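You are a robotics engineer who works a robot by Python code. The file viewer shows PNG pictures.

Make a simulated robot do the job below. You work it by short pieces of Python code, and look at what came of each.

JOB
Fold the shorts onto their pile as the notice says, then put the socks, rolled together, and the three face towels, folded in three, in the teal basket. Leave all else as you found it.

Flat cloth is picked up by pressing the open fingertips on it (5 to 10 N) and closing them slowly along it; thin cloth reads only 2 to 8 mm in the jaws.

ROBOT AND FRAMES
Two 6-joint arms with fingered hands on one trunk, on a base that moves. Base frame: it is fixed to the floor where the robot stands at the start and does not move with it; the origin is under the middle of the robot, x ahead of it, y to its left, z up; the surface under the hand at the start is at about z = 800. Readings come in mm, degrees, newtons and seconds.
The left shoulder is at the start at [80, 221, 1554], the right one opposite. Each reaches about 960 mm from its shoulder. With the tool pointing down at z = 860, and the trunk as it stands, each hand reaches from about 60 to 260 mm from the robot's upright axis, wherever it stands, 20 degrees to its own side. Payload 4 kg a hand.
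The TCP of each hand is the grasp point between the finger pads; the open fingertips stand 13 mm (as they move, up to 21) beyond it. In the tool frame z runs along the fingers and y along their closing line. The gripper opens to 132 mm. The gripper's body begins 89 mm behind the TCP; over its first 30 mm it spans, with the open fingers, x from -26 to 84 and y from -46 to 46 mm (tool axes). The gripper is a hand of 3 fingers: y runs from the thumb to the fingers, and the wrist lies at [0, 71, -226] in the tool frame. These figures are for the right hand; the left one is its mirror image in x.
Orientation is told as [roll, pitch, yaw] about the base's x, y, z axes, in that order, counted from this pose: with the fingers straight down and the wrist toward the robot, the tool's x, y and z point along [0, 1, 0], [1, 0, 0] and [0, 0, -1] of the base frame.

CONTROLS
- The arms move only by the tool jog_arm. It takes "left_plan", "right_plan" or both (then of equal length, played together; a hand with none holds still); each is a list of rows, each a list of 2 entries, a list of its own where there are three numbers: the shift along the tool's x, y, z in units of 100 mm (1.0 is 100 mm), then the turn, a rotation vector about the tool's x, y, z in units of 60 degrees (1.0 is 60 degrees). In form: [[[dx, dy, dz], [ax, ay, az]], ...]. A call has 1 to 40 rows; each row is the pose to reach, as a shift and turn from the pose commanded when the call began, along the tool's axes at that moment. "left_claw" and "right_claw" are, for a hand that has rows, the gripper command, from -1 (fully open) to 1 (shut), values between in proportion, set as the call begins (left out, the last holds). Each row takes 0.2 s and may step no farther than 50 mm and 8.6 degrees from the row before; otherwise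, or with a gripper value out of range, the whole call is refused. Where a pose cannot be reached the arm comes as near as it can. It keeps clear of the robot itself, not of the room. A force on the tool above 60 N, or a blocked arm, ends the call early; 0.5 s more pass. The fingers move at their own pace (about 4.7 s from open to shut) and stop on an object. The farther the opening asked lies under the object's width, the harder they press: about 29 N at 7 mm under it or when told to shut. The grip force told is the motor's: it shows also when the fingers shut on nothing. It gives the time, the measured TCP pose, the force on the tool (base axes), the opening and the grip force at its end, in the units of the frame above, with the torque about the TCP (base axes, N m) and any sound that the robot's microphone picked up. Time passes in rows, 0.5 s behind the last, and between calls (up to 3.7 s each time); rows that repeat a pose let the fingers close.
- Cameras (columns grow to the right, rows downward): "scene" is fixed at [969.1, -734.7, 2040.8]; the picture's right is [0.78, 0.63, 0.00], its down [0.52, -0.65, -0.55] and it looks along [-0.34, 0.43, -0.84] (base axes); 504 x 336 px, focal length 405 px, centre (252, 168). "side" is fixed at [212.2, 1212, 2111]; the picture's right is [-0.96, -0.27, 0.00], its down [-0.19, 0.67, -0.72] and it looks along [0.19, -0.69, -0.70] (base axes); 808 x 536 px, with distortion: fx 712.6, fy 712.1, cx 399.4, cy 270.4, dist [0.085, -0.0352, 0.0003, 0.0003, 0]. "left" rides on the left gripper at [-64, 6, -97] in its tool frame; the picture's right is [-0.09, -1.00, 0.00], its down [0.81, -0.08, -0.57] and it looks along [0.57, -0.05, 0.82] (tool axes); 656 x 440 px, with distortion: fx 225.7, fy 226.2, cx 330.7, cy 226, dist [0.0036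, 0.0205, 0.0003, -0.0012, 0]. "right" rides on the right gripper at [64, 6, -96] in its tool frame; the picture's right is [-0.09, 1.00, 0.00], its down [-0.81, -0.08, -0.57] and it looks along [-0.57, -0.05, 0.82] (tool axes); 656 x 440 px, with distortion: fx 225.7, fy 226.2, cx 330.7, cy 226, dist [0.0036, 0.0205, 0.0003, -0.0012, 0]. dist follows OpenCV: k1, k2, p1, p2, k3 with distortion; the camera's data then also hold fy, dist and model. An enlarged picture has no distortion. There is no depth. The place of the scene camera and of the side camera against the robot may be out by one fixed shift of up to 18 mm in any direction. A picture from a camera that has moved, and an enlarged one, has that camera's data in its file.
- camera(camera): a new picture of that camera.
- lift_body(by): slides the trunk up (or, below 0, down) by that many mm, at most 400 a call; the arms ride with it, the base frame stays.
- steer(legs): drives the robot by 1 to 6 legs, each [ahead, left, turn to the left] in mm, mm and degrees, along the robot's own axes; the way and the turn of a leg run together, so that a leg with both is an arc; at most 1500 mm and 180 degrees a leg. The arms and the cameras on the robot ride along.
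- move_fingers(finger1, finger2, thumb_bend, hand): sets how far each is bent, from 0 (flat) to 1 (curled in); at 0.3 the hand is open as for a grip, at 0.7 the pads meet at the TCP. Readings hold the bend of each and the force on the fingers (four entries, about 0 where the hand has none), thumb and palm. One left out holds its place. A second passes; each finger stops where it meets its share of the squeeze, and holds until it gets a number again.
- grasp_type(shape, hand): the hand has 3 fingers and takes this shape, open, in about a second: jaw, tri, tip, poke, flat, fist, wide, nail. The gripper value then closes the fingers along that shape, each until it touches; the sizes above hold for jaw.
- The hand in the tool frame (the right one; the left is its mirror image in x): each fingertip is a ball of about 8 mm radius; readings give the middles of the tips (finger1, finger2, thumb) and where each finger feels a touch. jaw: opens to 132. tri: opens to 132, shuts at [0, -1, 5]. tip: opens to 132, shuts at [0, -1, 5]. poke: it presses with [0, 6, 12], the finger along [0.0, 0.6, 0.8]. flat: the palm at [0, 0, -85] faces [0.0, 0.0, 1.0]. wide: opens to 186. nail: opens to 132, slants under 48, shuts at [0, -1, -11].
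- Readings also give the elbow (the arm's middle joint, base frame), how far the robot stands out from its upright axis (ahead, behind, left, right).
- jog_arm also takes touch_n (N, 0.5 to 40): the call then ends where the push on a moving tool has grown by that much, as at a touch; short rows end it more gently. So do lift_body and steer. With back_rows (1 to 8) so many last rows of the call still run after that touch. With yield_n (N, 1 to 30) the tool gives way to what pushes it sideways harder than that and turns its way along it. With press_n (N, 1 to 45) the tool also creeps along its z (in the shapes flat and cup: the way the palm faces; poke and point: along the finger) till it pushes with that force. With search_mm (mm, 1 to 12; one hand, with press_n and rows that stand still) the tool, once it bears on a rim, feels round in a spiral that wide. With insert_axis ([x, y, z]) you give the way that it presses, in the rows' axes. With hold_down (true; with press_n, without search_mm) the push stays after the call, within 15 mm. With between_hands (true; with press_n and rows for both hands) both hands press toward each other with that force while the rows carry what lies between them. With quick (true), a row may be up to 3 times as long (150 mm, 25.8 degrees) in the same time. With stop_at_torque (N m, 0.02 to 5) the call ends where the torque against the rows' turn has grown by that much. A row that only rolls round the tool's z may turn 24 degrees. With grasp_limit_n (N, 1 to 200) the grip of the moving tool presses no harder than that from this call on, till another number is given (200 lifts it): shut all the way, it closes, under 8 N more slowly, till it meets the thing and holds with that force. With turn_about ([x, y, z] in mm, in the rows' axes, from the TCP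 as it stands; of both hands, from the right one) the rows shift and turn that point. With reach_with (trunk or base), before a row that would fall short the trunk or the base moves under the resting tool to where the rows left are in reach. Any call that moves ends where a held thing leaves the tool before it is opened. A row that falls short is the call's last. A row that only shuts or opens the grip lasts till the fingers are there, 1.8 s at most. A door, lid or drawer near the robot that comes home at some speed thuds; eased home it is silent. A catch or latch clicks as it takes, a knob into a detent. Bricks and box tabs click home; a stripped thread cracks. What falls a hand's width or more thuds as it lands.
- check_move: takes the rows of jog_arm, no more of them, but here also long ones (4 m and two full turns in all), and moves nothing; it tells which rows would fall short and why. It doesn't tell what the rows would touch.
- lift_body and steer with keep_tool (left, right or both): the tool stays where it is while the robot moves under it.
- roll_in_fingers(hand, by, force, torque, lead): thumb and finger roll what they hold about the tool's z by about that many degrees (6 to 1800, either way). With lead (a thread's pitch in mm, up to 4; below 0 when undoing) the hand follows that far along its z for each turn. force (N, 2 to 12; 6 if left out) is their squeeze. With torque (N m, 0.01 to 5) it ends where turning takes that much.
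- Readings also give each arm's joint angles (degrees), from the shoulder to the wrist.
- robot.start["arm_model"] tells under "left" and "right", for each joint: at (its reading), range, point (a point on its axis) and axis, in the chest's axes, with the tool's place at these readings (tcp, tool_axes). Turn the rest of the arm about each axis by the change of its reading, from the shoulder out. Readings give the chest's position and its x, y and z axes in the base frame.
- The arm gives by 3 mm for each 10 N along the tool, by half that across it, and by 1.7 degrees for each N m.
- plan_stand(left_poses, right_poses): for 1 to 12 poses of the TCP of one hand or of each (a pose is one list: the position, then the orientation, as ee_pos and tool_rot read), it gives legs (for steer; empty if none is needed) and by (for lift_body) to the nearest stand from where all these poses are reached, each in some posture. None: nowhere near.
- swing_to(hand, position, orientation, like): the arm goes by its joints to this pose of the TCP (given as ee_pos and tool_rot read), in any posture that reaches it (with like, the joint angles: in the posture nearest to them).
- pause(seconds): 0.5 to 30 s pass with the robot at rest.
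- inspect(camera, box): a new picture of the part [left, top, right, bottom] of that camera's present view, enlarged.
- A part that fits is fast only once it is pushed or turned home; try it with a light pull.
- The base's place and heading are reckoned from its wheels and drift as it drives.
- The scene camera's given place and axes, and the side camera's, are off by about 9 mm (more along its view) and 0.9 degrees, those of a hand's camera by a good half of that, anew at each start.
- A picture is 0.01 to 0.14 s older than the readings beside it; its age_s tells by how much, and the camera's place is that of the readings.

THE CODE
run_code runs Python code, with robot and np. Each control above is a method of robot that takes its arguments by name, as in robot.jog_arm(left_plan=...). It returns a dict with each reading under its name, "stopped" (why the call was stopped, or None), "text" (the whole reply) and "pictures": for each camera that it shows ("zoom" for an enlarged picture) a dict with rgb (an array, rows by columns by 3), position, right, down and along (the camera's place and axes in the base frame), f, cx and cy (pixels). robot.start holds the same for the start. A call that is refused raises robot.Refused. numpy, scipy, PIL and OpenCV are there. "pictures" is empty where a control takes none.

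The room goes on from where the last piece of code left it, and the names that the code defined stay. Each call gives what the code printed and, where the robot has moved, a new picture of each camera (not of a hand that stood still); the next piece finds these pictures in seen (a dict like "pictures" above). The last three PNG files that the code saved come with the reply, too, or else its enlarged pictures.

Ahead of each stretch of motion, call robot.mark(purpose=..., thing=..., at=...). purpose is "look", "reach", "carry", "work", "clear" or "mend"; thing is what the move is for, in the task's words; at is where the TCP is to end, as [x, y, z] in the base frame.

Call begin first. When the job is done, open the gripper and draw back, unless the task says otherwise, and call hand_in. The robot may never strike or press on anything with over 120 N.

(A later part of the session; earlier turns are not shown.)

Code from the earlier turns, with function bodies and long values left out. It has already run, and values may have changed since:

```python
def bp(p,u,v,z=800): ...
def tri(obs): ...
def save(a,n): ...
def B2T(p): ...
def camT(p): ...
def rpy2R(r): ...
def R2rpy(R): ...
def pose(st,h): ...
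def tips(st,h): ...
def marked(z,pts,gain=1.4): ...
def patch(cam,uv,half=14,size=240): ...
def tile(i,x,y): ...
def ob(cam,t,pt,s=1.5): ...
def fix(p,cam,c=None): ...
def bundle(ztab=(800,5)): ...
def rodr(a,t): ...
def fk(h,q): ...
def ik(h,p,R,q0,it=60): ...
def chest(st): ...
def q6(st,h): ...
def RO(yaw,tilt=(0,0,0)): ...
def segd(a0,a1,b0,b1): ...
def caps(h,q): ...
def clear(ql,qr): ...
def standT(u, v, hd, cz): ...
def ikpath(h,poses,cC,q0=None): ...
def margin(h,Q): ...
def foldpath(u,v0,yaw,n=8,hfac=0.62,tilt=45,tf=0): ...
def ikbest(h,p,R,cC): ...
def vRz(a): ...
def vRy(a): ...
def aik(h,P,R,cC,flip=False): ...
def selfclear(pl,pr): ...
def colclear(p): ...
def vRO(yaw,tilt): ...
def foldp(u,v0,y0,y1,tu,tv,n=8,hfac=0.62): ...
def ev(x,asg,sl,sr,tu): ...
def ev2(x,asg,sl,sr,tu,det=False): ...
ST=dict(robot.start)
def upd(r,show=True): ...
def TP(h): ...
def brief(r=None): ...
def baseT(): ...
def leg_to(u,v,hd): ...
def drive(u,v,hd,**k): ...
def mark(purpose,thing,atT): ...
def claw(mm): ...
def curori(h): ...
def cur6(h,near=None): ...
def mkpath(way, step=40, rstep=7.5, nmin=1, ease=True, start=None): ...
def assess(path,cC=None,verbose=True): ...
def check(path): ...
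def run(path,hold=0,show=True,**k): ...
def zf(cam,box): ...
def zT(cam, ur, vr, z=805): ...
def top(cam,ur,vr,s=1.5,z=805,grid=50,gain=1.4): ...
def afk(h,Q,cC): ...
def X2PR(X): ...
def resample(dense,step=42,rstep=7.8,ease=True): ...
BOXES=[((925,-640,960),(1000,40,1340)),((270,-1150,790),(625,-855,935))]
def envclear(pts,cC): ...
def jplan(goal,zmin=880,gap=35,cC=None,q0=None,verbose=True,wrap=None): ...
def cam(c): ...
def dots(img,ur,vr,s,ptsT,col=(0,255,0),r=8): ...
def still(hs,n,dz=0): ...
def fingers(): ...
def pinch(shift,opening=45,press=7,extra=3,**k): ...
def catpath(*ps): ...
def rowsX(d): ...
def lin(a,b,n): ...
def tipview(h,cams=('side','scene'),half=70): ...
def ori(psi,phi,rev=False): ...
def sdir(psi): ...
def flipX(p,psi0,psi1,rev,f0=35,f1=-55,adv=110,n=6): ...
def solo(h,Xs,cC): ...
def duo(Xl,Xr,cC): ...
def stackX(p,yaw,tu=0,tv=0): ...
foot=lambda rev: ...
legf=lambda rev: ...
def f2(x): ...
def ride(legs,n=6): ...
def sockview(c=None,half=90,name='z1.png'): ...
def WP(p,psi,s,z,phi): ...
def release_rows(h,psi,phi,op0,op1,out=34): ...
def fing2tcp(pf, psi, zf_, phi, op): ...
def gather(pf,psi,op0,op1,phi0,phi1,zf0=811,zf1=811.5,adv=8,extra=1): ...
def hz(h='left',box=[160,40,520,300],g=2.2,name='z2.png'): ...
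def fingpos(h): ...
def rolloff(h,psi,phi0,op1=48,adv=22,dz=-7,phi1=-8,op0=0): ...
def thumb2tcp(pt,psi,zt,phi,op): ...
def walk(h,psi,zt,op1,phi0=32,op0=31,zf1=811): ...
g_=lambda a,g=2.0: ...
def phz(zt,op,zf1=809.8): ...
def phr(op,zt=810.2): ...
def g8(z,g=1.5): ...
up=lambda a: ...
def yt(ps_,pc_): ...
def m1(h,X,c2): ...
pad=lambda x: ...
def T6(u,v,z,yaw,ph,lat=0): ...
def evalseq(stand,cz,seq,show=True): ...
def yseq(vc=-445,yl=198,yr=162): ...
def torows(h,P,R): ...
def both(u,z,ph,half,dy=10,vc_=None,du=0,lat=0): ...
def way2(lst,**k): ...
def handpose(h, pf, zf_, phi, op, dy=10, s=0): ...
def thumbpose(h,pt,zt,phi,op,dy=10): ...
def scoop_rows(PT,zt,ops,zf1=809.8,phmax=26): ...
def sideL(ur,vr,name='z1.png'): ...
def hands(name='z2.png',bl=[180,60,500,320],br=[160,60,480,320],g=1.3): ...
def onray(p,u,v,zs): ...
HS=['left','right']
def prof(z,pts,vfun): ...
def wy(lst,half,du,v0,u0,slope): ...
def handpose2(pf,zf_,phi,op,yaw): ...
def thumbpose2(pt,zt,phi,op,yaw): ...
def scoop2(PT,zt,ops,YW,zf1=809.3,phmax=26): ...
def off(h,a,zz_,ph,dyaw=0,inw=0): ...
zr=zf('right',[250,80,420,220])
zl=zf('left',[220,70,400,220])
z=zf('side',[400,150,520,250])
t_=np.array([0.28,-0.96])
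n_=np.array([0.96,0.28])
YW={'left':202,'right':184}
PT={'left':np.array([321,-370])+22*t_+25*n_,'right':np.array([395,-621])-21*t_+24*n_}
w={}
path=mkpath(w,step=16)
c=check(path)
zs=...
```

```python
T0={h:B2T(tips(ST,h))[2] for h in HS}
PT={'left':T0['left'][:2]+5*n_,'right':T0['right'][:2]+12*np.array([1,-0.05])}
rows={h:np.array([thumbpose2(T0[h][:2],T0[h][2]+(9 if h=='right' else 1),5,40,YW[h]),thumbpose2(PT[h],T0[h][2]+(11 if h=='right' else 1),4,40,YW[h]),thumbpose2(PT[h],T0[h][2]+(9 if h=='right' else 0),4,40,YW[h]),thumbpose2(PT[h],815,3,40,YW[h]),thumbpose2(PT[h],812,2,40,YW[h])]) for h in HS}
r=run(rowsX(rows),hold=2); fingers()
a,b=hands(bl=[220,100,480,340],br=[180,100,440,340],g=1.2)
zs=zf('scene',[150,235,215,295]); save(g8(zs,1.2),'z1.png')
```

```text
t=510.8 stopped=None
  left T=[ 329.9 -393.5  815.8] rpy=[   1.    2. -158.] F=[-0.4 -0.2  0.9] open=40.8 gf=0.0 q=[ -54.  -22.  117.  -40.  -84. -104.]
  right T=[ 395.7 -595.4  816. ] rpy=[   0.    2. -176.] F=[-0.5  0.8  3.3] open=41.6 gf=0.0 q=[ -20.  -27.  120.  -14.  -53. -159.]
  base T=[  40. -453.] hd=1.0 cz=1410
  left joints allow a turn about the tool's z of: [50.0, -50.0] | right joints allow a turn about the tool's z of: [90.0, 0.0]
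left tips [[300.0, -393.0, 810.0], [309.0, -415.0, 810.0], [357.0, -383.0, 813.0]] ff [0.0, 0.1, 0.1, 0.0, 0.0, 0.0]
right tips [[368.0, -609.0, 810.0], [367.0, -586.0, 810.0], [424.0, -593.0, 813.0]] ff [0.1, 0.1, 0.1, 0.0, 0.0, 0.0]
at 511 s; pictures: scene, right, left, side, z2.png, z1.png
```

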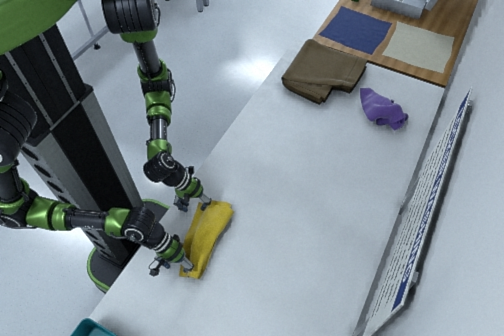

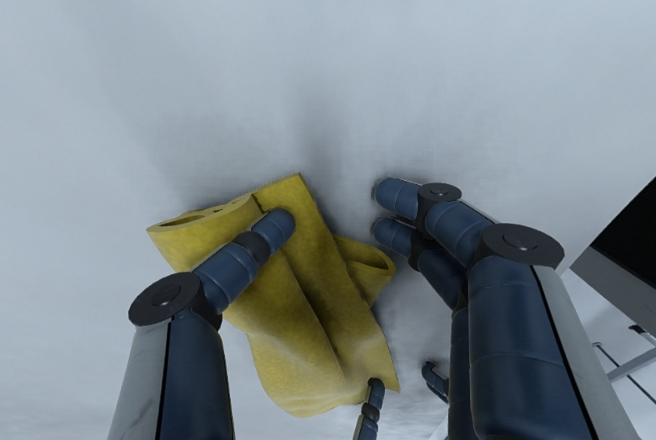

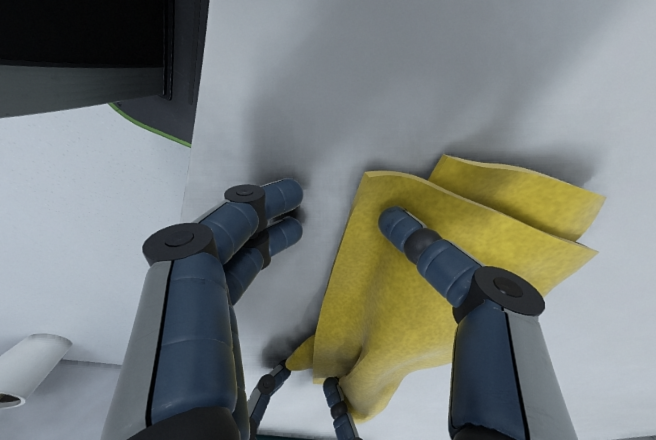

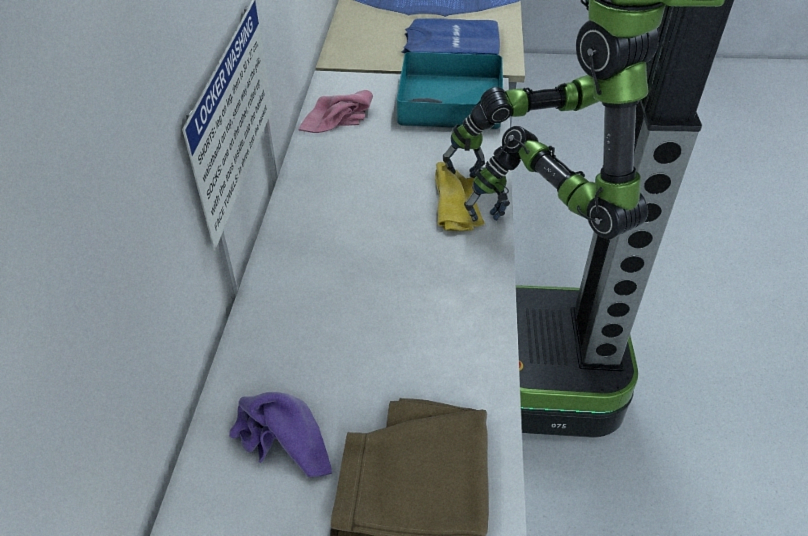

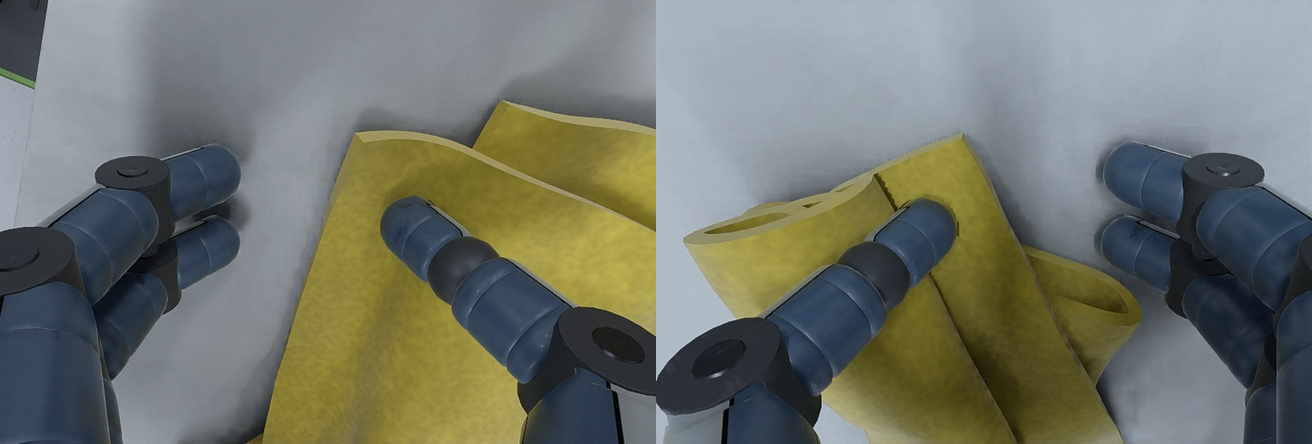

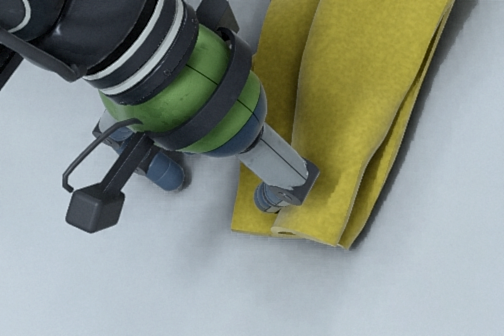

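```python
T0={h:B2T(tips(ST,h))[2] for h in HS}
p0=T0['right'][:2]; p1=p0+[3,-11]
rows={'right':np.array([thumbpose2(p0,821,3,40,184),thumbpose2(p1,822,3,40,184),thumbpose2(p1,817,2.5,40,184),thumbpose2(p1,812,2,40,184)])}
r=run(rowsX(rows),hold=1,show=False)
r=upd(robot.jog_arm(**still(HS,3,1),press_n=6),False); fingers()
a,b=hands(name='z1.png',bl=[220,100,480,340],br=[180,100,440,340],g=1.2)
sh={h:19*np.array([np.cos(np.radians(YW[h]-180)),np.sin(np.radians(YW[h]-180))]) for h in HS}
r=pinch(sh,40,press=6)
a,b=hands(bl=[220,100,480,340],br=[180,100,440,340],g=1.2)
```

```text
left tips [[300.0, -393.0, 809.0], [309.0, -415.0, 810.0], [356.0, -382.0, 812.0]] ff [1.3, 0.1, 0.1, 0.0, 0.1, 0.0]
right tips [[372.0, -619.0, 809.0], [370.0, -596.0, 809.0], [427.0, -603.0, 811.0]] ff [0.1, 4.0, 0.1, 0.0, 0.0, 0.0]
t=516.3 stopped=None
  left T=[ 348.4 -386.8  815. ] rpy=[   1.    2. -158.] F=[ 0.3 -0.7  2.6] open=0.0 gf=28.6 q=[ -50.  -22.  116.  -39.  -81. -107.]
  right T=[ 417.2 -604.3  812.7] rpy=[   0.    1. -176.] F=[-0.8  0.6  0.8] open=0.0 gf=29.5 q=[ -16.  -24.  118.  -10.  -54. -164.]
  base T=[  40. -453.] hd=1.0 cz=1409
  left joints allow a turn about the tool's z of: [50.0, -50.0] | right joints allow a turn about the tool's z of: [100.0, 0.0]
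left tips [[339.0, -378.0, 810.0], [354.0, -398.0, 814.0], [354.0, -385.0, 813.0]] ff [0.1, 0.0, 0.0, 0.0, 0.0, 0.1]
right tips [[419.0, -616.0, 810.0], [419.0, -593.0, 810.0], [419.0, -604.0, 814.0]] ff [0.1, 0.0, 0.0, 0.0, 0.1, 0.1]
at 516 s; pictures: scene, right, left, side, z1.png, z2.png
```

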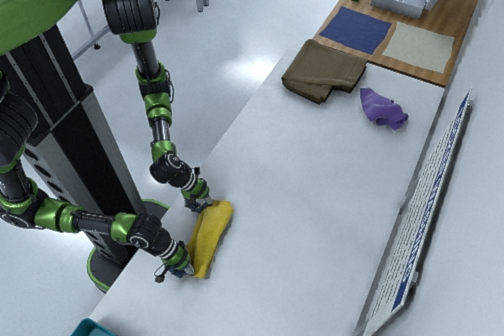

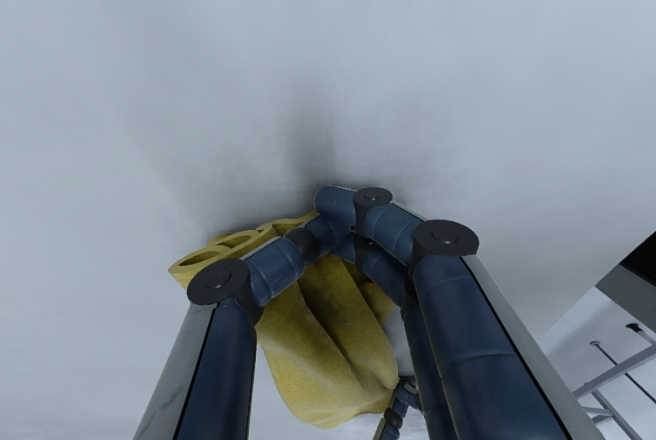

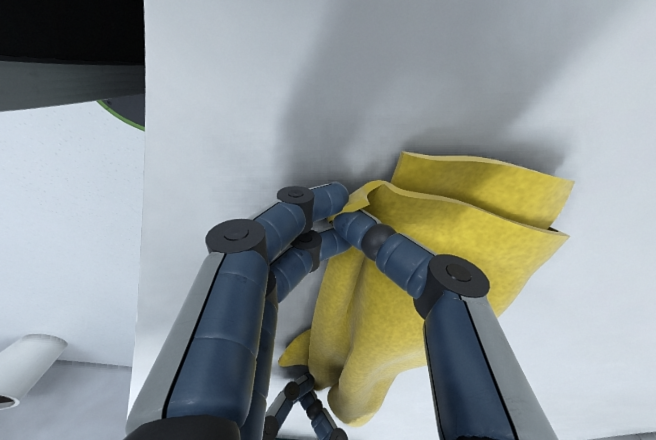

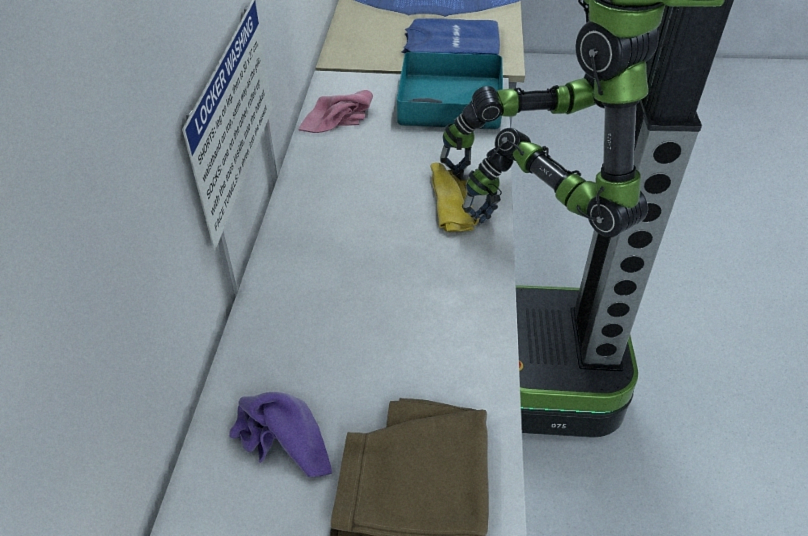

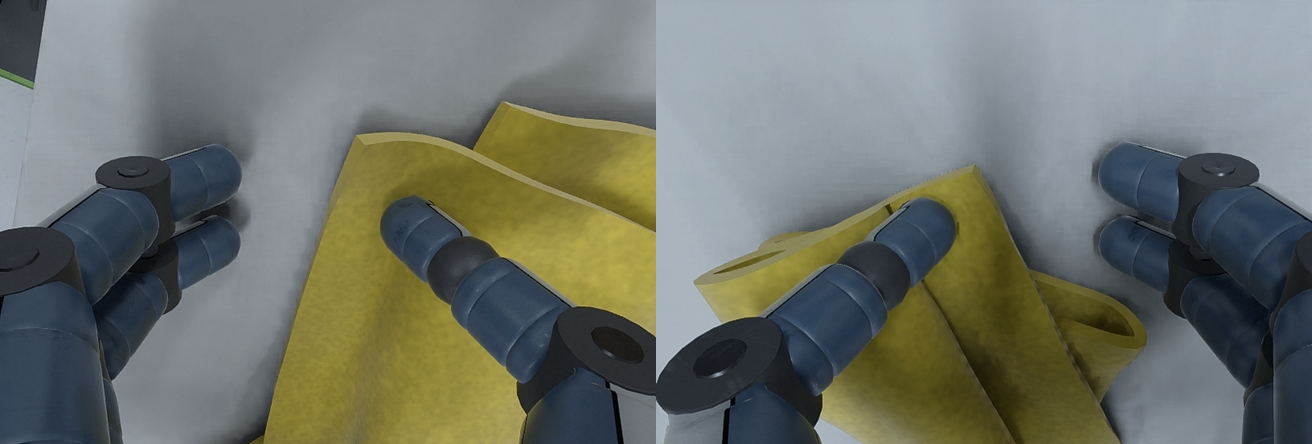

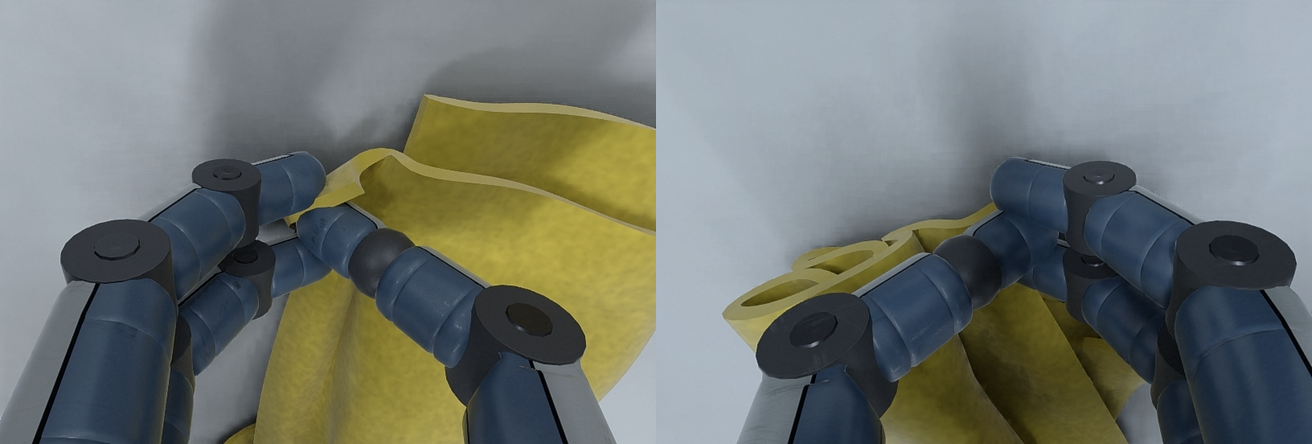

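```python
zs=zf('scene',[165,245,220,295]); save(g8(zs,1.2),'z1.png')
zr=zf('right',[150,150,420,360]); save(g8(zr,1.5),'z2.png')
z=zf('side',[410,150,500,240]); save(g8(z,1.3),'z3.png')
```

```text
at 516 s; pictures: z1.png, z2.png, z3.png
```

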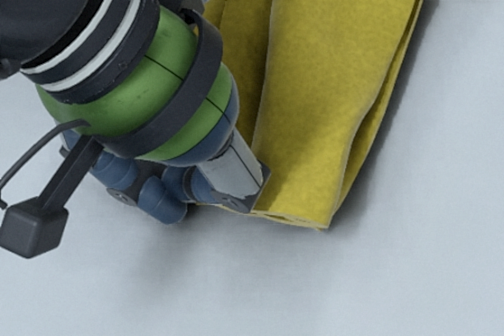

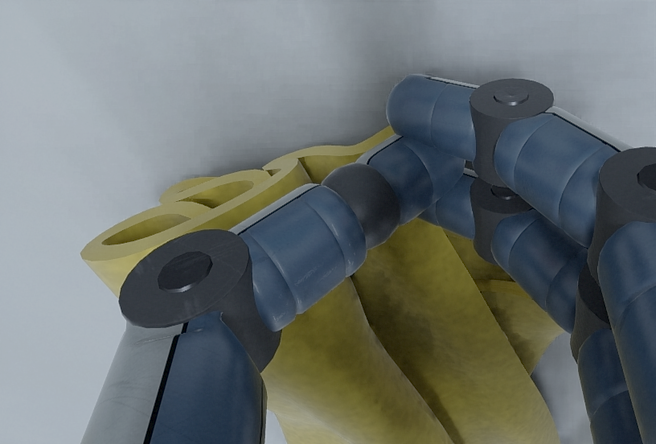

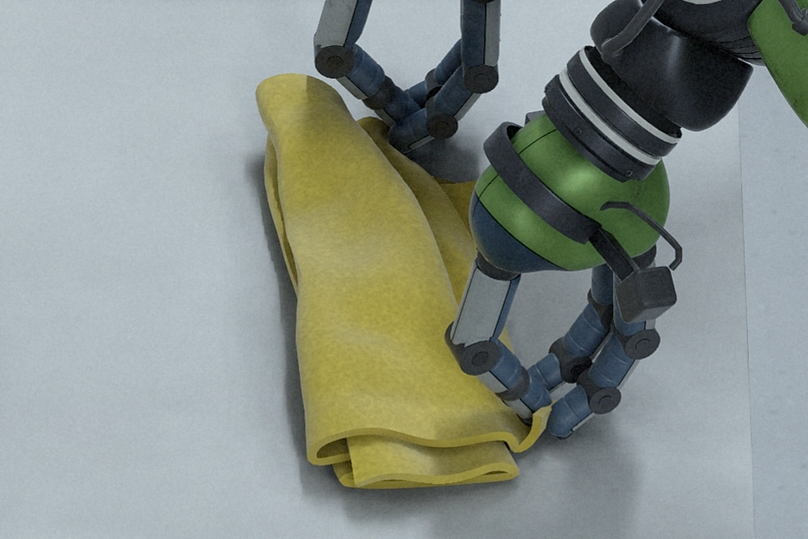

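```python
mark('mend','yellow face towel',[420,-596,845])
r=run(mkpath({'right':[T6(414,-603,830,183,2),T6(412,-596,850,181,2)]},step=10),hold=3,right_claw=claw(40))
zs=zf('scene',[165,245,220,295]); save(g8(zs,1.2),'z1.png')
zr=zf('right',[170,110,430,330]); save(g8(zr,1.3),'z2.png')
z=zf('side',[425,150,485,200]); save(g8(z,1.3),'z3.png')
```

```text
t=517.9 stopped=None
  left T=[ 348.3 -386.8  815. ] rpy=[   1.    2. -158.] F=[-0.2 -0.5  2.9] open=0.0 gf=29.3 q=[ -50.  -22.  116.  -39.  -81. -107.]
  right T=[ 412.2 -596.2  850.2] rpy=[  -0.    2. -179.] F=[-0.6  0.4  0.4] open=39.8 gf=0.0 q=[ -19.  -24.  124.  -14.  -60. -159.]
  base T=[  40. -453.] hd=1.0 cz=1410
  right joints allow a turn about the tool's z of: [80.0, 0.0]
at 518 s; pictures: scene, right, side, z1.png, z2.png, z3.png
```

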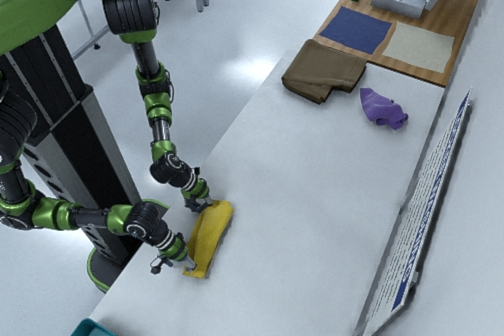

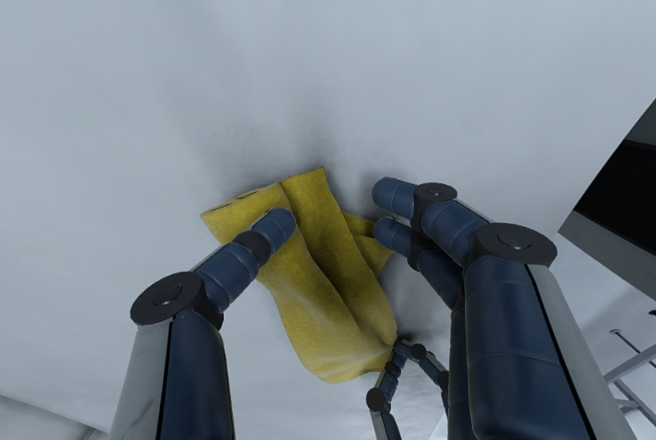

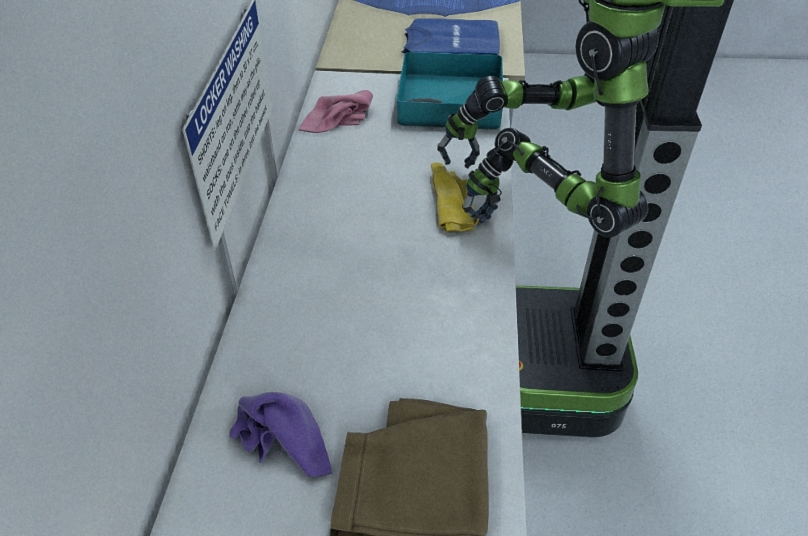

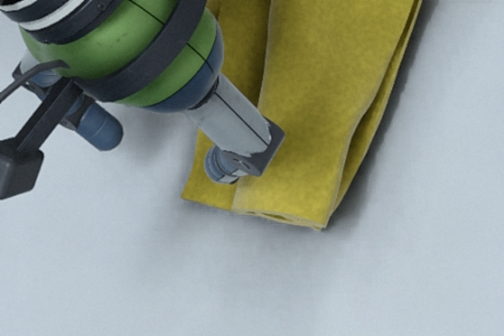

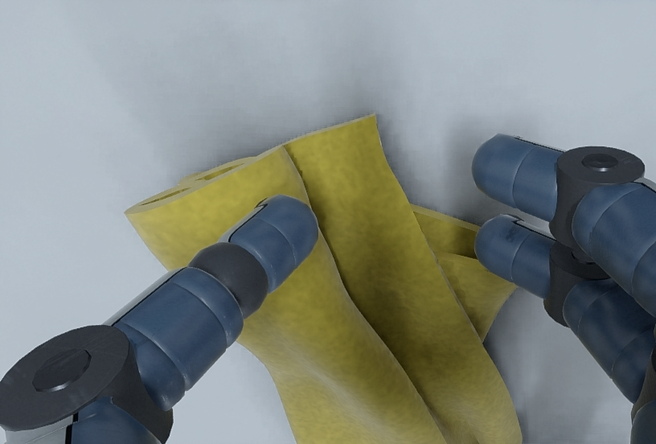

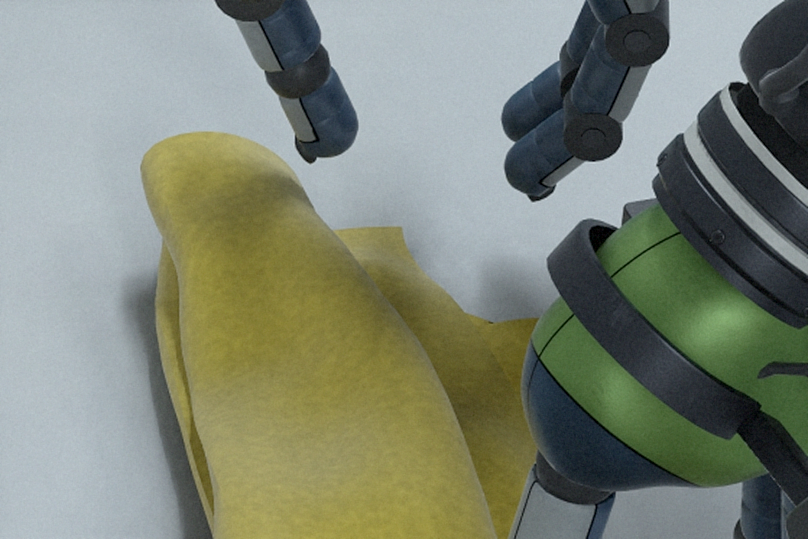

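```python
for nm,a,b in [('F right',(181,196),(376,114)),('pleat near',(232,208),(283,145)),('pleat far',(327,226),(125,212))]:
    X,e=tri([(zs,*a),(zr,*b)]); print(nm,B2T(X).round(0),np.round(e,1))
for nm,p,q in [('F corner',(376,114),806),('F edge1',(385,160),808),('F edge/slump',(411,205),806),('slump2',(480,226),806),('F edge 3',(437,258),815),('nose',(310,195),820),('nose2',(345,285),822)]:
    print(nm,B2T(bp(zr,*p,q)).round(0))
print(B2T(bp(z,402,228,806)).round(0))
```

```text
F right [ 418. -613.  816.] [0.4 0.4]
pleat near [ 444. -609.  825.] [0.6 0.6]
pleat far [ 489. -598.  838.] [0.3 0.3]
F corner [ 419. -610.  806.]
F edge1 [ 417. -595.  808.]
F edge/slump [ 409. -576.  806.]
slump2 [ 385. -565.  806.]
F edge 3 [ 401. -558.  815.]
nose [ 441. -590.  820.]
nose2 [ 434. -553.  822.]
[ 413. -612.  806.]
at 518 s; pictures: none, as the robot has not moved
```

```python
mark('reach','yellow face towel',[438,-597,816])
pt=np.array([447.,-597])
r=run(mkpath({'right':[thumbpose2(pt-[4,0],832,1,40,183),thumbpose2(pt,818,1,40,183),thumbpose2(pt,815,1,40,183)]},step=8),hold=2); fingers()
zr=zf('right',[170,110,430,330]); save(g8(zr,1.3),'z2.png')
zs=zf('scene',[165,245,220,295]); save(g8(zs,1.2),'z1.png')
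```

```text
t=519.6 stopped=None
  left T=[ 348.2 -386.8  815. ] rpy=[   1.    2. -158.] F=[ 0.3 -0.7  2.9] open=0.0 gf=29.2 q=[ -50.  -22.  116.  -39.  -81. -107.]
  right T=[ 419.1 -598.2  820. ] rpy=[   0.    2. -177.] F=[-1.7  0.3  4.9] open=39.5 gf=0.0 q=[ -17.  -23.  118.  -12.  -55. -162.]
  base T=[  40. -453.] hd=1.0 cz=1410
  right joints allow a turn about the tool's z of: [90.0, 0.0]
left tips [[339.0, -378.0, 810.0], [354.0, -398.0, 814.0], [354.0, -385.0, 813.0]] ff [0.0, 0.0, 0.0, 0.0, 0.0, 0.0]
right tips [[392.0, -611.0, 814.0], [391.0, -587.0, 814.0], [447.0, -597.0, 817.0]] ff [0.0, 0.1, 0.0, 0.0, 0.0, 0.0]
at 520 s; pictures: scene, right, side, z2.png, z1.png
```

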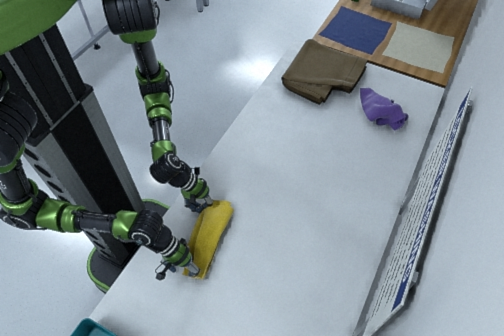

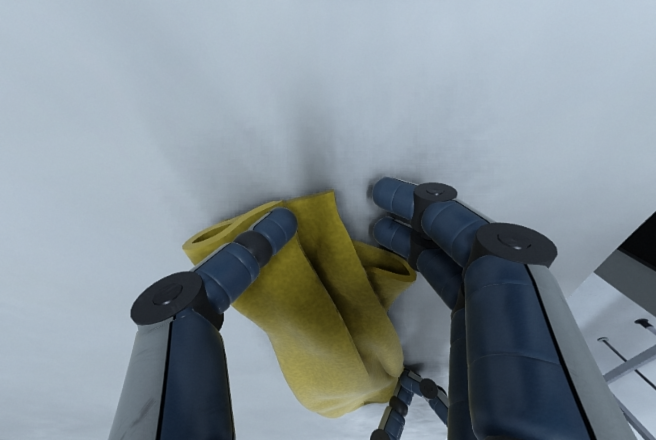

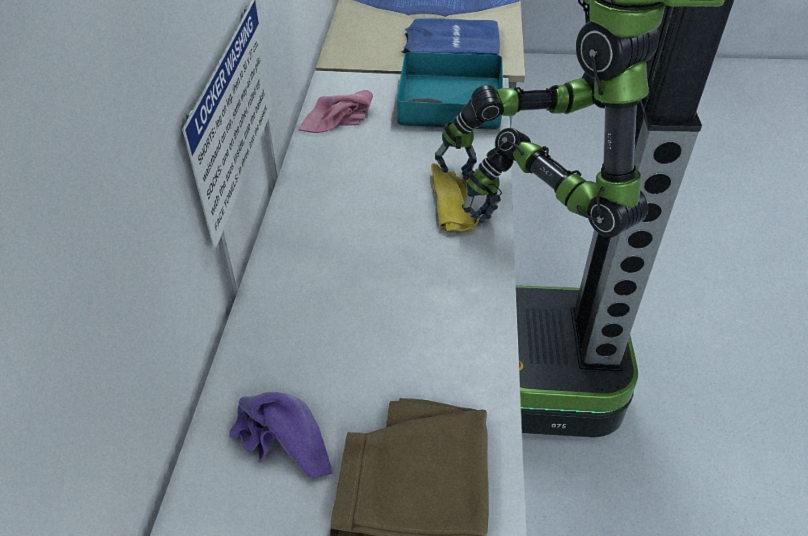

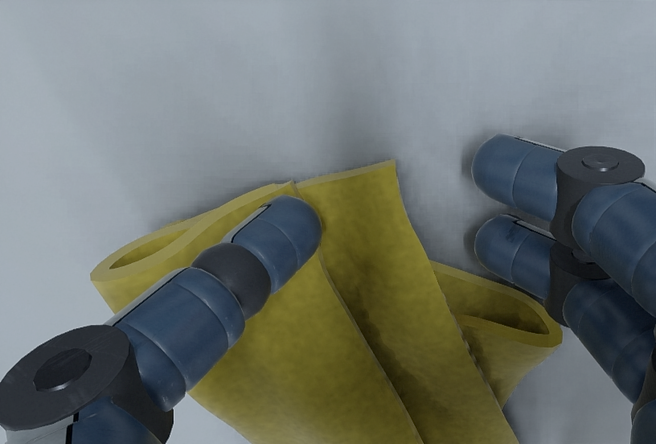

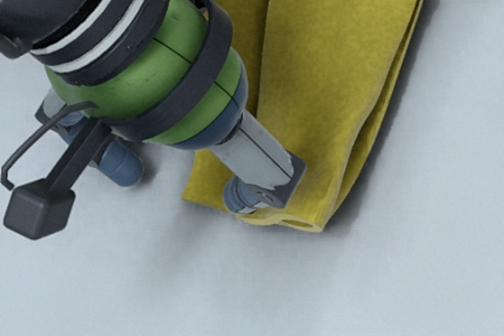

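```python
ops=[40,38,33,27,22,16,11,7,5,4,4,4]
X=np.array([thumbpose2(pt,815.3,min(24,phz(815.3,o,808.8)),o,183) for o in ops])
r=run(rowsX({'right':X[:1]}),show=False)
r=run(rowsX({'right':X[1:]}),right_claw=1); fingers()
zr=zf('right',[170,110,430,330]); save(g8(zr,1.3),'z2.png')
zs=zf('scene',[165,245,220,295]); save(g8(zs,1.2),'z1.png')
```

```text
t=523.3 stopped=None
  left T=[ 348.  -386.8  814.9] rpy=[   1.    2. -158.] F=[-0.1 -0.8  2.2] open=0.0 gf=29.2 q=[ -50.  -22.  116.  -39.  -81. -107.]
  right T=[ 436.7 -597.1  815.4] rpy=[   1.   19. -177.] F=[-0.6  0.4  4.7] open=0.0 gf=28.6 q=[ -22.  -29.  116.  -32.  -34. -143.]
  base T=[  40. -453.] hd=1.0 cz=1409
  right joints allow a turn about the tool's z of: [120.0, 0.0]
left tips [[339.0, -378.0, 810.0], [354.0, -398.0, 813.0], [352.0, -386.0, 813.0]] ff [0.1, 0.0, 0.0, 0.0, 0.0, 0.1]
right tips [[444.0, -609.0, 816.0], [432.0, -585.0, 809.0], [445.0, -596.0, 815.0]] ff [0.1, 0.0, 0.0, 0.0, 0.1, 0.0]
at 523 s; pictures: scene, right, side, z2.png, z1.png
```

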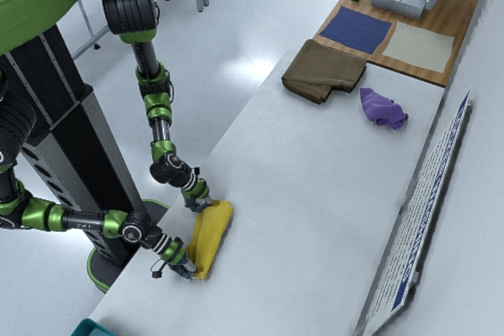

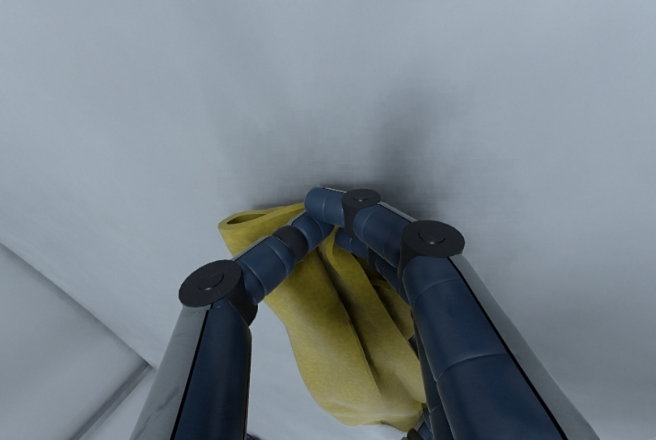

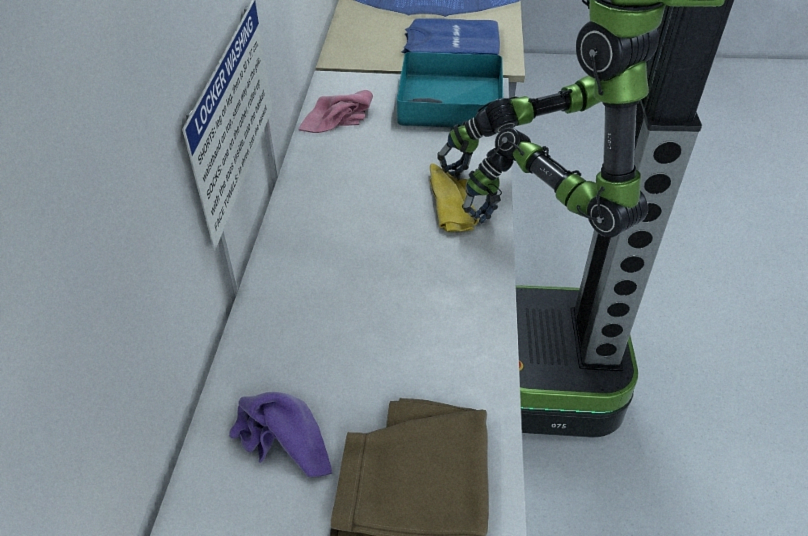

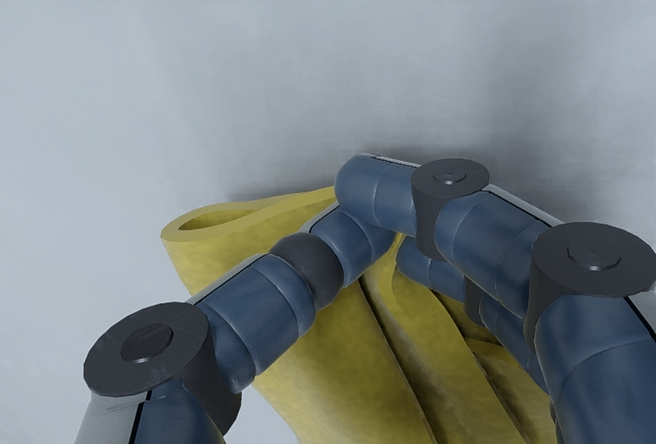

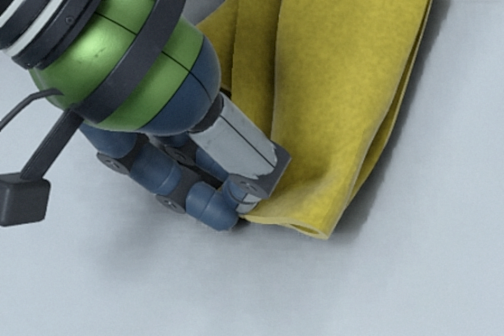

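```python
mark('carry','yellow face towel',[460,-490,960])
vc=-490
w={'left':[T6(356,-386,850,201,4),T6(410,-381,915,196,10),T6(470,vc+110,975,191,14)],'right':[T6(440,-596,850,181,17),T6(452,-598,915,175,15),T6(470,vc-110,975,170,14)]}
evalseq((40,-453,1),1409,[(str(i),w['left'][i],w['right'][i]) for i in range(3)])
r=run(mkpath(w,step=20),hold=2); fingers()
a,b=hands(bl=[200,60,520,400],br=[140,60,460,400],g=1.2)
z=zf('side',[400,120,520,240]); save(g8(z,1.3),'z3.png')
```

```text
0        L  25(J3) R  25(J3) gap  70 col  72 env  32 [ -50.  -22.  122.  -41.  -83. -111.] [ -21.  -29.  122.  -28.  -42. -147.]
1        L  18(J3) R  16(J3) gap  73 col  71 env  97 [ -43.  -18.  129.  -40.  -79. -125.] [ -21.  -25.  131.  -25.  -57. -149.]
2        L  16(J3) R  10(J3) gap  74 col  70 env 157 [ -36.  -10.  131.  -35.  -78. -139.] [ -20.  -18.  137.  -24.  -71. -151.]
t=526.3 stopped=None
  left T=[ 469.9 -380.4  973.9] rpy=[   2.   14. -169.] F=[-0.9 -0.5 -1.3] open=0.0 gf=28.9 q=[ -36.  -10.  131.  -35.  -79. -139.]
  right T=[ 471.  -600.5  971.9] rpy=[ -2.  13. 170.] F=[-0.2  0.5 -1. ] open=0.0 gf=28.8 q=[ -20.  -17.  137.  -24.  -71. -151.]
  base T=[  40. -453.] hd=1.0 cz=1409
  left joints allow a turn about the tool's z of: [20.0, -60.0] | right joints allow a turn about the tool's z of: [70.0, -10.0]
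left tips [[464.0, -370.0, 967.0], [474.0, -392.0, 973.0], [474.0, -380.0, 973.0]] ff [0.1, 0.0, 0.0, 0.0, 0.1, 0.0]
right tips [[474.0, -613.0, 971.0], [468.0, -587.0, 966.0], [480.0, -602.0, 971.0]] ff [0.0, 0.0, 0.0, 0.1, 0.0, 0.0]
at 526 s; pictures: scene, right, left, side, z2.png, z3.png
```

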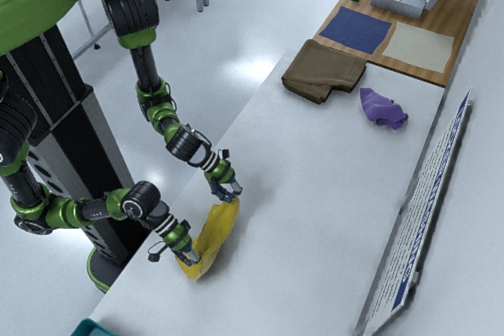

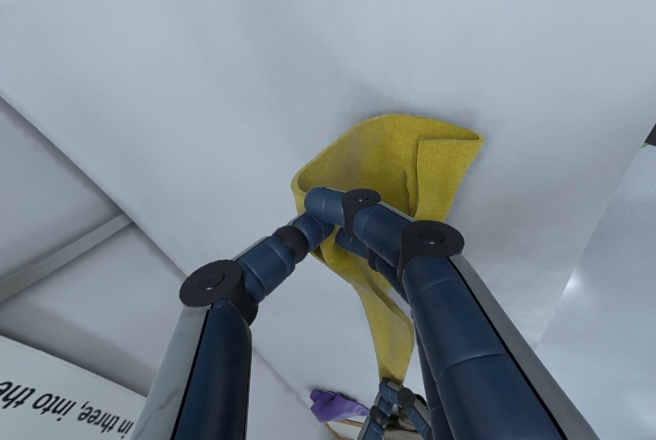

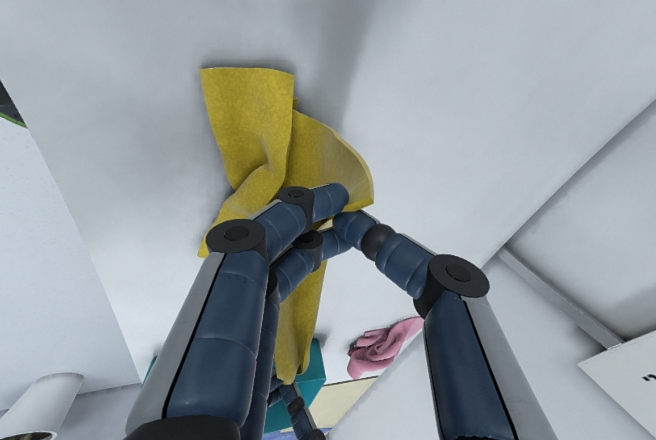

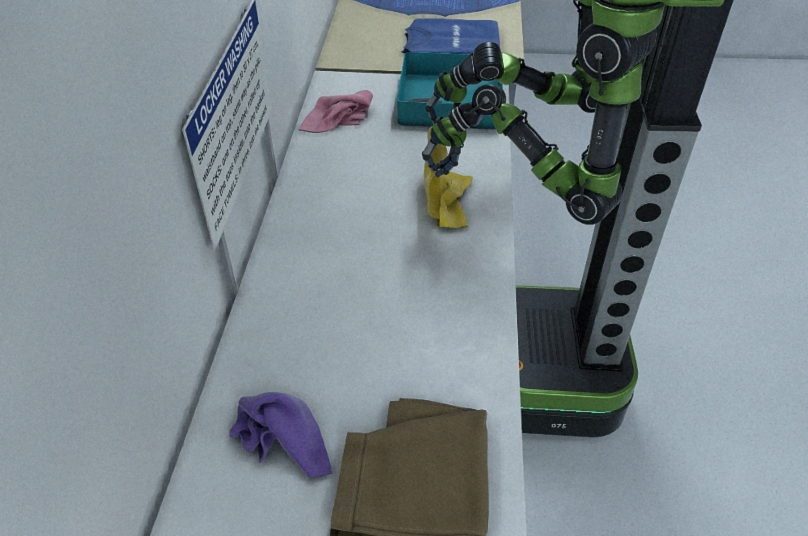

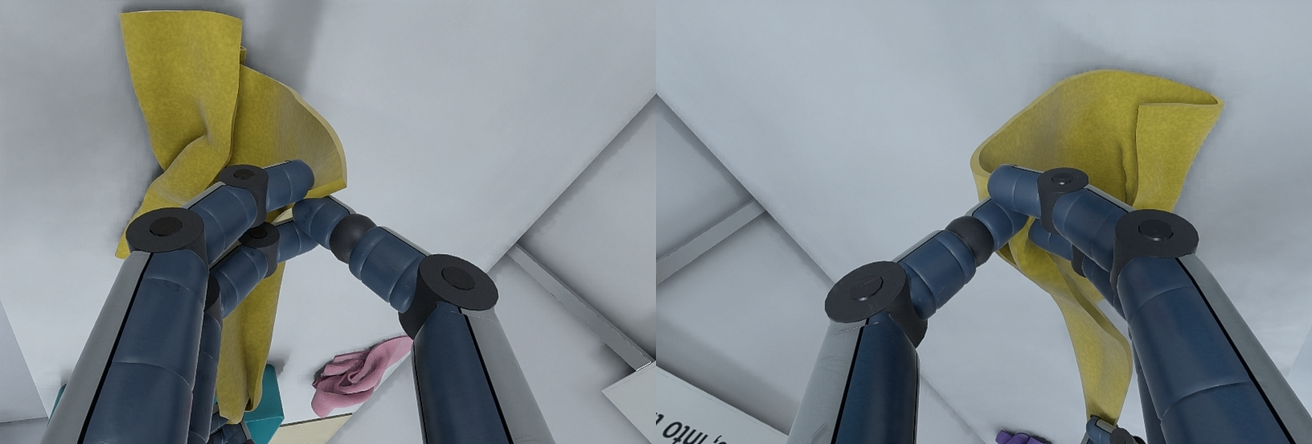

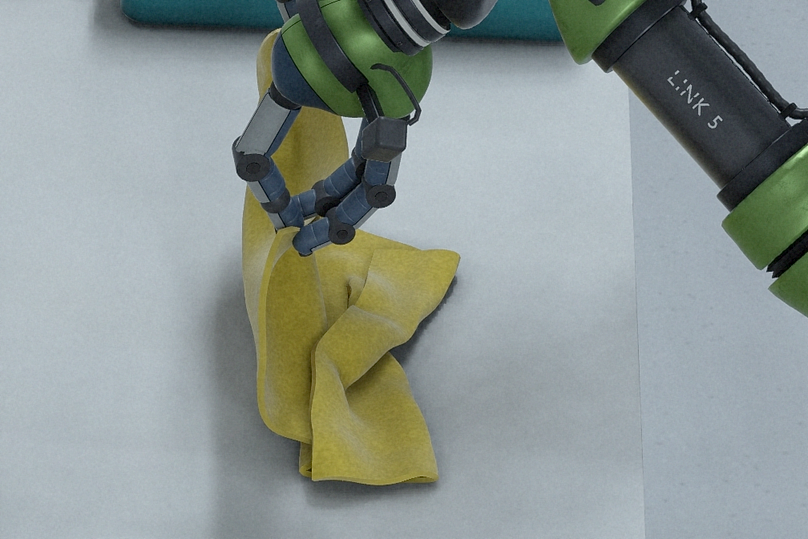

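```python
print(BOXES)
vb=-1011
for ub,cz in [(-150,1435),(-200,1435),(-200,1480),(-240,1435)]:
    print(ub,cz)
    seq=[(nm,)+both(u,z_,ph,112,vc_=vb) for nm,u,z_,ph in [('A',300,1195,25),('B',430,1070,18),('C',295,945,0),('C2',360,915,-12),('D',415,835,-22),('D3',415,880,-25)]]
    evalseq((ub,vb,0),cz,seq)
print('carry')
for cz in (1410,1550):
  seq=[(nm,)+both(u,z_,ph,112,vc_=-490) for nm,u,z_,ph in [('h',540,1195+cz-1435,25),('h2',580,1195+cz-1435,30)]]
  evalseq((40,-490,0),cz,seq)
```

```text
[((925, -640, 960), (1000, 40, 1340)), ((270, -1168, 790), (614, -846, 902))]
-150 1435
A        L  -4(J3) R  -4(J3) gap  79 col 121 env 202 [ -30.    6.  151.  -33.  -97. -162.] [ -30.    6.  151.  -33.  -97. -162.]
B        L  16(J6) R  16(J6) gap  79 col 136 env 150 [ -18.    9.  121.  -23.  -76. -156.] [ -18.    9.  121.  -23.  -76. -156.]
C        L  21(J6) R  21(J6) gap  79 col  93 env  25 [ -22.   -7.  122.  -20.  -80. -151.] [ -22.   -7.  122.  -21.  -80. -151.]
C2       L  16(J6) R  16(J6) gap  79 col 134 env  -5 [ -16.    8.  101.  -14.  -85. -156.] [ -17.    8.  101.  -14.  -85. -156.]
D        L  15(J6) R  16(J6) gap  79 col 179 env -32 [ -13.   22.   69.  -11.  -75. -157.] [ -13.   22.   69.  -11.  -75. -156.]
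D3       L  14(J6) R  14(J6) gap  79 col 184 env -18 [ -13.   24.   73.  -10.  -84. -158.] [ -13.   24.   73.  -10.  -84. -158.]
-200 1435
A        L   3(J3) R   3(J3) gap  79 col 137 env 210 [ -25.   11.  144.  -29.  -93. -162.] [ -25.   11.  144.  -29.  -93. -162.]
B        L  15(J6) R  15(J6) gap  79 col 156 env 150 [ -16.   15.  112.  -21.  -73. -157.] [ -16.   15.  112.  -21.  -73. -157.]
C        L  19(J6) R  19(J6) gap  79 col 111 env  25 [ -19.    0.  115.  -19.  -79. -153.] [ -19.    0.  115.  -19.  -79. -153.]
C2       L  15(J6) R  15(J6) gap  79 col 157 env  -5 [ -15.   15.   92.  -13.  -82. -157.] [ -15.   15.   92.  -13.  -82. -157.]
D        L  15(J6) R  15(J6) gap  79 col 208 env -32 [ -12.   32.   53.  -11.  -69. -157.] [ -12.   32.   53.  -11.  -69. -157.]
D3       L  13(J6) R  13(J6) gap  79 col 212 env -18 [ -12.   33.   58.  -10.  -78. -159.] [ -12.   33.   58.  -10.  -78. -159.]
-200 1480
A        L   5(J3) R   5(J3) gap  79 col 118 env 244 [ -25.    4.  142.  -29.  -85. -158.] [ -25.    4.  142.  -29.  -85. -158.]
B        L  18(J6) R  18(J6) gap  79 col 147 env 150 [ -16.   12.  108.  -22.  -66. -154.] [ -16.   12.  108.  -22.  -66. -154.]
C        L  21(J6) R  22(J6) gap  79 col 107 env  25 [ -19.   -2.  109.  -19.  -72. -151.] [ -19.   -2.  109.  -19.  -72. -150.]
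C2       L  17(J6) R  17(J6) gap  79 col 154 env  -5 [ -15.   14.   85.  -14.  -75. -155.] [ -15.   14.   85.  -14.  -75. -155.]
D        L  10(J3) R  10(J3) gap  79 col 218 env -32 [ -12.   35.   39.  -12.  -59. -154.] [ -12.   35.   39.  -12.  -59. -154.]
D3       L  15(J6) R  15(J6) gap  79 col 217 env -18 [ -12.   35.   48.  -10.  -70. -157.] [ -12.   35.   48.  -10.  -70. -157.]
-240 1435
A        L   9(J3) R   9(J3) gap  79 col 150 env 218 [ -22.   15.  138.  -26.  -91. -162.] [ -22.   15.  138.  -26.  -91. -162.]
B        L  15(J6) R  15(J6) gap  79 col 173 env 150 [ -15.   21.  104.  -20.  -70. -157.] [ -15.   21.  104.  -20.  -70. -157.]
C        L  18(J6) R  18(J6) gap  79 col 127 env  25 [ -17.    6.  108.  -18.  -78. -154.] [ -17.    6.  108.  -18.  -78. -154.]
C2       L  15(J6) R  15(J6) gap  79 col 176 env  -5 [ -14.   21.   83.  -13.  -79. -157.] [ -14.   21.   83.  -13.  -79. -157.]
D        L   6(J3) R   6(J3) gap  79 col 238 env -32 [ -12.   43.   33.  -11.  -60. -156.] [ -12.   43.   33.  -11.  -60. -156.]
D3       L  11(J3) R  11(J3) gap  79 col 238 env -18 [ -11.   43.   41.  -10.  -71. -158.] [ -11.   43.   41.  -10.  -71. -158.]
carry
h        L   3(J3) R   3(J3) gap  79 col 137 env 175 [ -25.   11.  144.  -29.  -93. -162.] [ -25.   11.  144.  -29.  -93. -162.]
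h2       L   8(J3) R   8(J3) gap  79 col 139 env 172 [ -23.   11.  139.  -28.  -84. -161.] [ -23.   11.  139.  -28.  -84. -161.]
h        L   3(J3) R   3(J3) gap  79 col 137 env 279 [ -25.   11.  144.  -29.  -93. -162.] [ -25.   11.  144.  -29.  -93. -162.]
h2       L   8(J3) R   8(J3) gap  79 col 139 env 278 [ -23.   11.  139.  -28.  -84. -161.] [ -23.   11.  139.  -28.  -84. -161.]
at 526 s; pictures: none, as the robot has not moved
```

```python
for ub,cz in [(-200,1470),(-215,1465)]:
    print(ub,cz)
    seq=[(nm,)+both(u,z_,ph,112,vc_=vb) for nm,u,z_,ph in [('A5',305,1190,5),('A12',305,1190,12),('A18',305,1190,18),('B5',430,1070,5),('B12',430,1070,12),('D',415,835,-20)]]
    evalseq((ub,vb,0),cz,seq)
print(ST['trunk travel left (down, up)'] if 'trunk travel left (down, up)' in ST else [k for k in ST])
```

```text
-200 1470
A5       L   7(J5) R   7(J5) gap  79 col 163 env 263 [ -20.   19.  132.  -21. -108. -164.] [ -20.   19.  132.  -21. -108. -164.]
A12      L   9(J6) R   9(J6) gap  79 col 149 env 252 [ -21.   15.  136.  -23. -101. -163.] [ -21.   15.  136.  -23. -101. -163.]
A18      L   8(J3) R   8(J3) gap  79 col 136 env 244 [ -23.   10.  139.  -25.  -94. -161.] [ -23.   10.  139.  -25.  -94. -161.]
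B5       L  13(J6) R  13(J6) gap  79 col 174 env 150 [ -15.   21.  102.  -17.  -81. -159.] [ -15.   21.  102.  -17.  -81. -159.]
B12      L  15(J6) R  15(J6) gap  79 col 160 env 150 [ -16.   17.  106.  -19.  -74. -157.] [ -16.   17.  106.  -19.  -74. -157.]
D        L  16(J3) R  16(J3) gap  79 col 209 env -31 [ -12.   32.   47.  -12.  -61. -155.] [ -13.   32.   47.  -12.  -61. -155.]
-215 1465
A5       L   7(J5) R   7(J5) gap  79 col 170 env 264 [ -19.   21.  129.  -21. -108. -165.] [ -19.   21.  129.  -21. -108. -165.]
A12      L   9(J6) R   9(J6) gap  79 col 156 env 253 [ -20.   17.  133.  -23. -101. -163.] [ -20.   17.  133.  -23. -101. -163.]
A18      L  10(J6) R  10(J6) gap  79 col 144 env 243 [ -22.   13.  136.  -25.  -94. -162.] [ -22.   13.  136.  -25.  -94. -162.]
B5       L  13(J6) R  13(J6) gap  79 col 181 env 150 [ -14.   23.   99.  -17.  -80. -159.] [ -14.   23.   99.  -17.  -80. -159.]
B12      L  15(J6) R  15(J6) gap  79 col 167 env 150 [ -15.   19.  104.  -19.  -74. -157.] [ -15.   19.  104.  -19.  -74. -157.]
D        L  12(J3) R  12(J3) gap  79 col 219 env -31 [ -12.   36.   41.  -12.  -60. -155.] [ -12.   36.   41.  -12.  -60. -154.]
[-662.0, 178.0]
at 526 s; pictures: none, as the robot has not moved
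```

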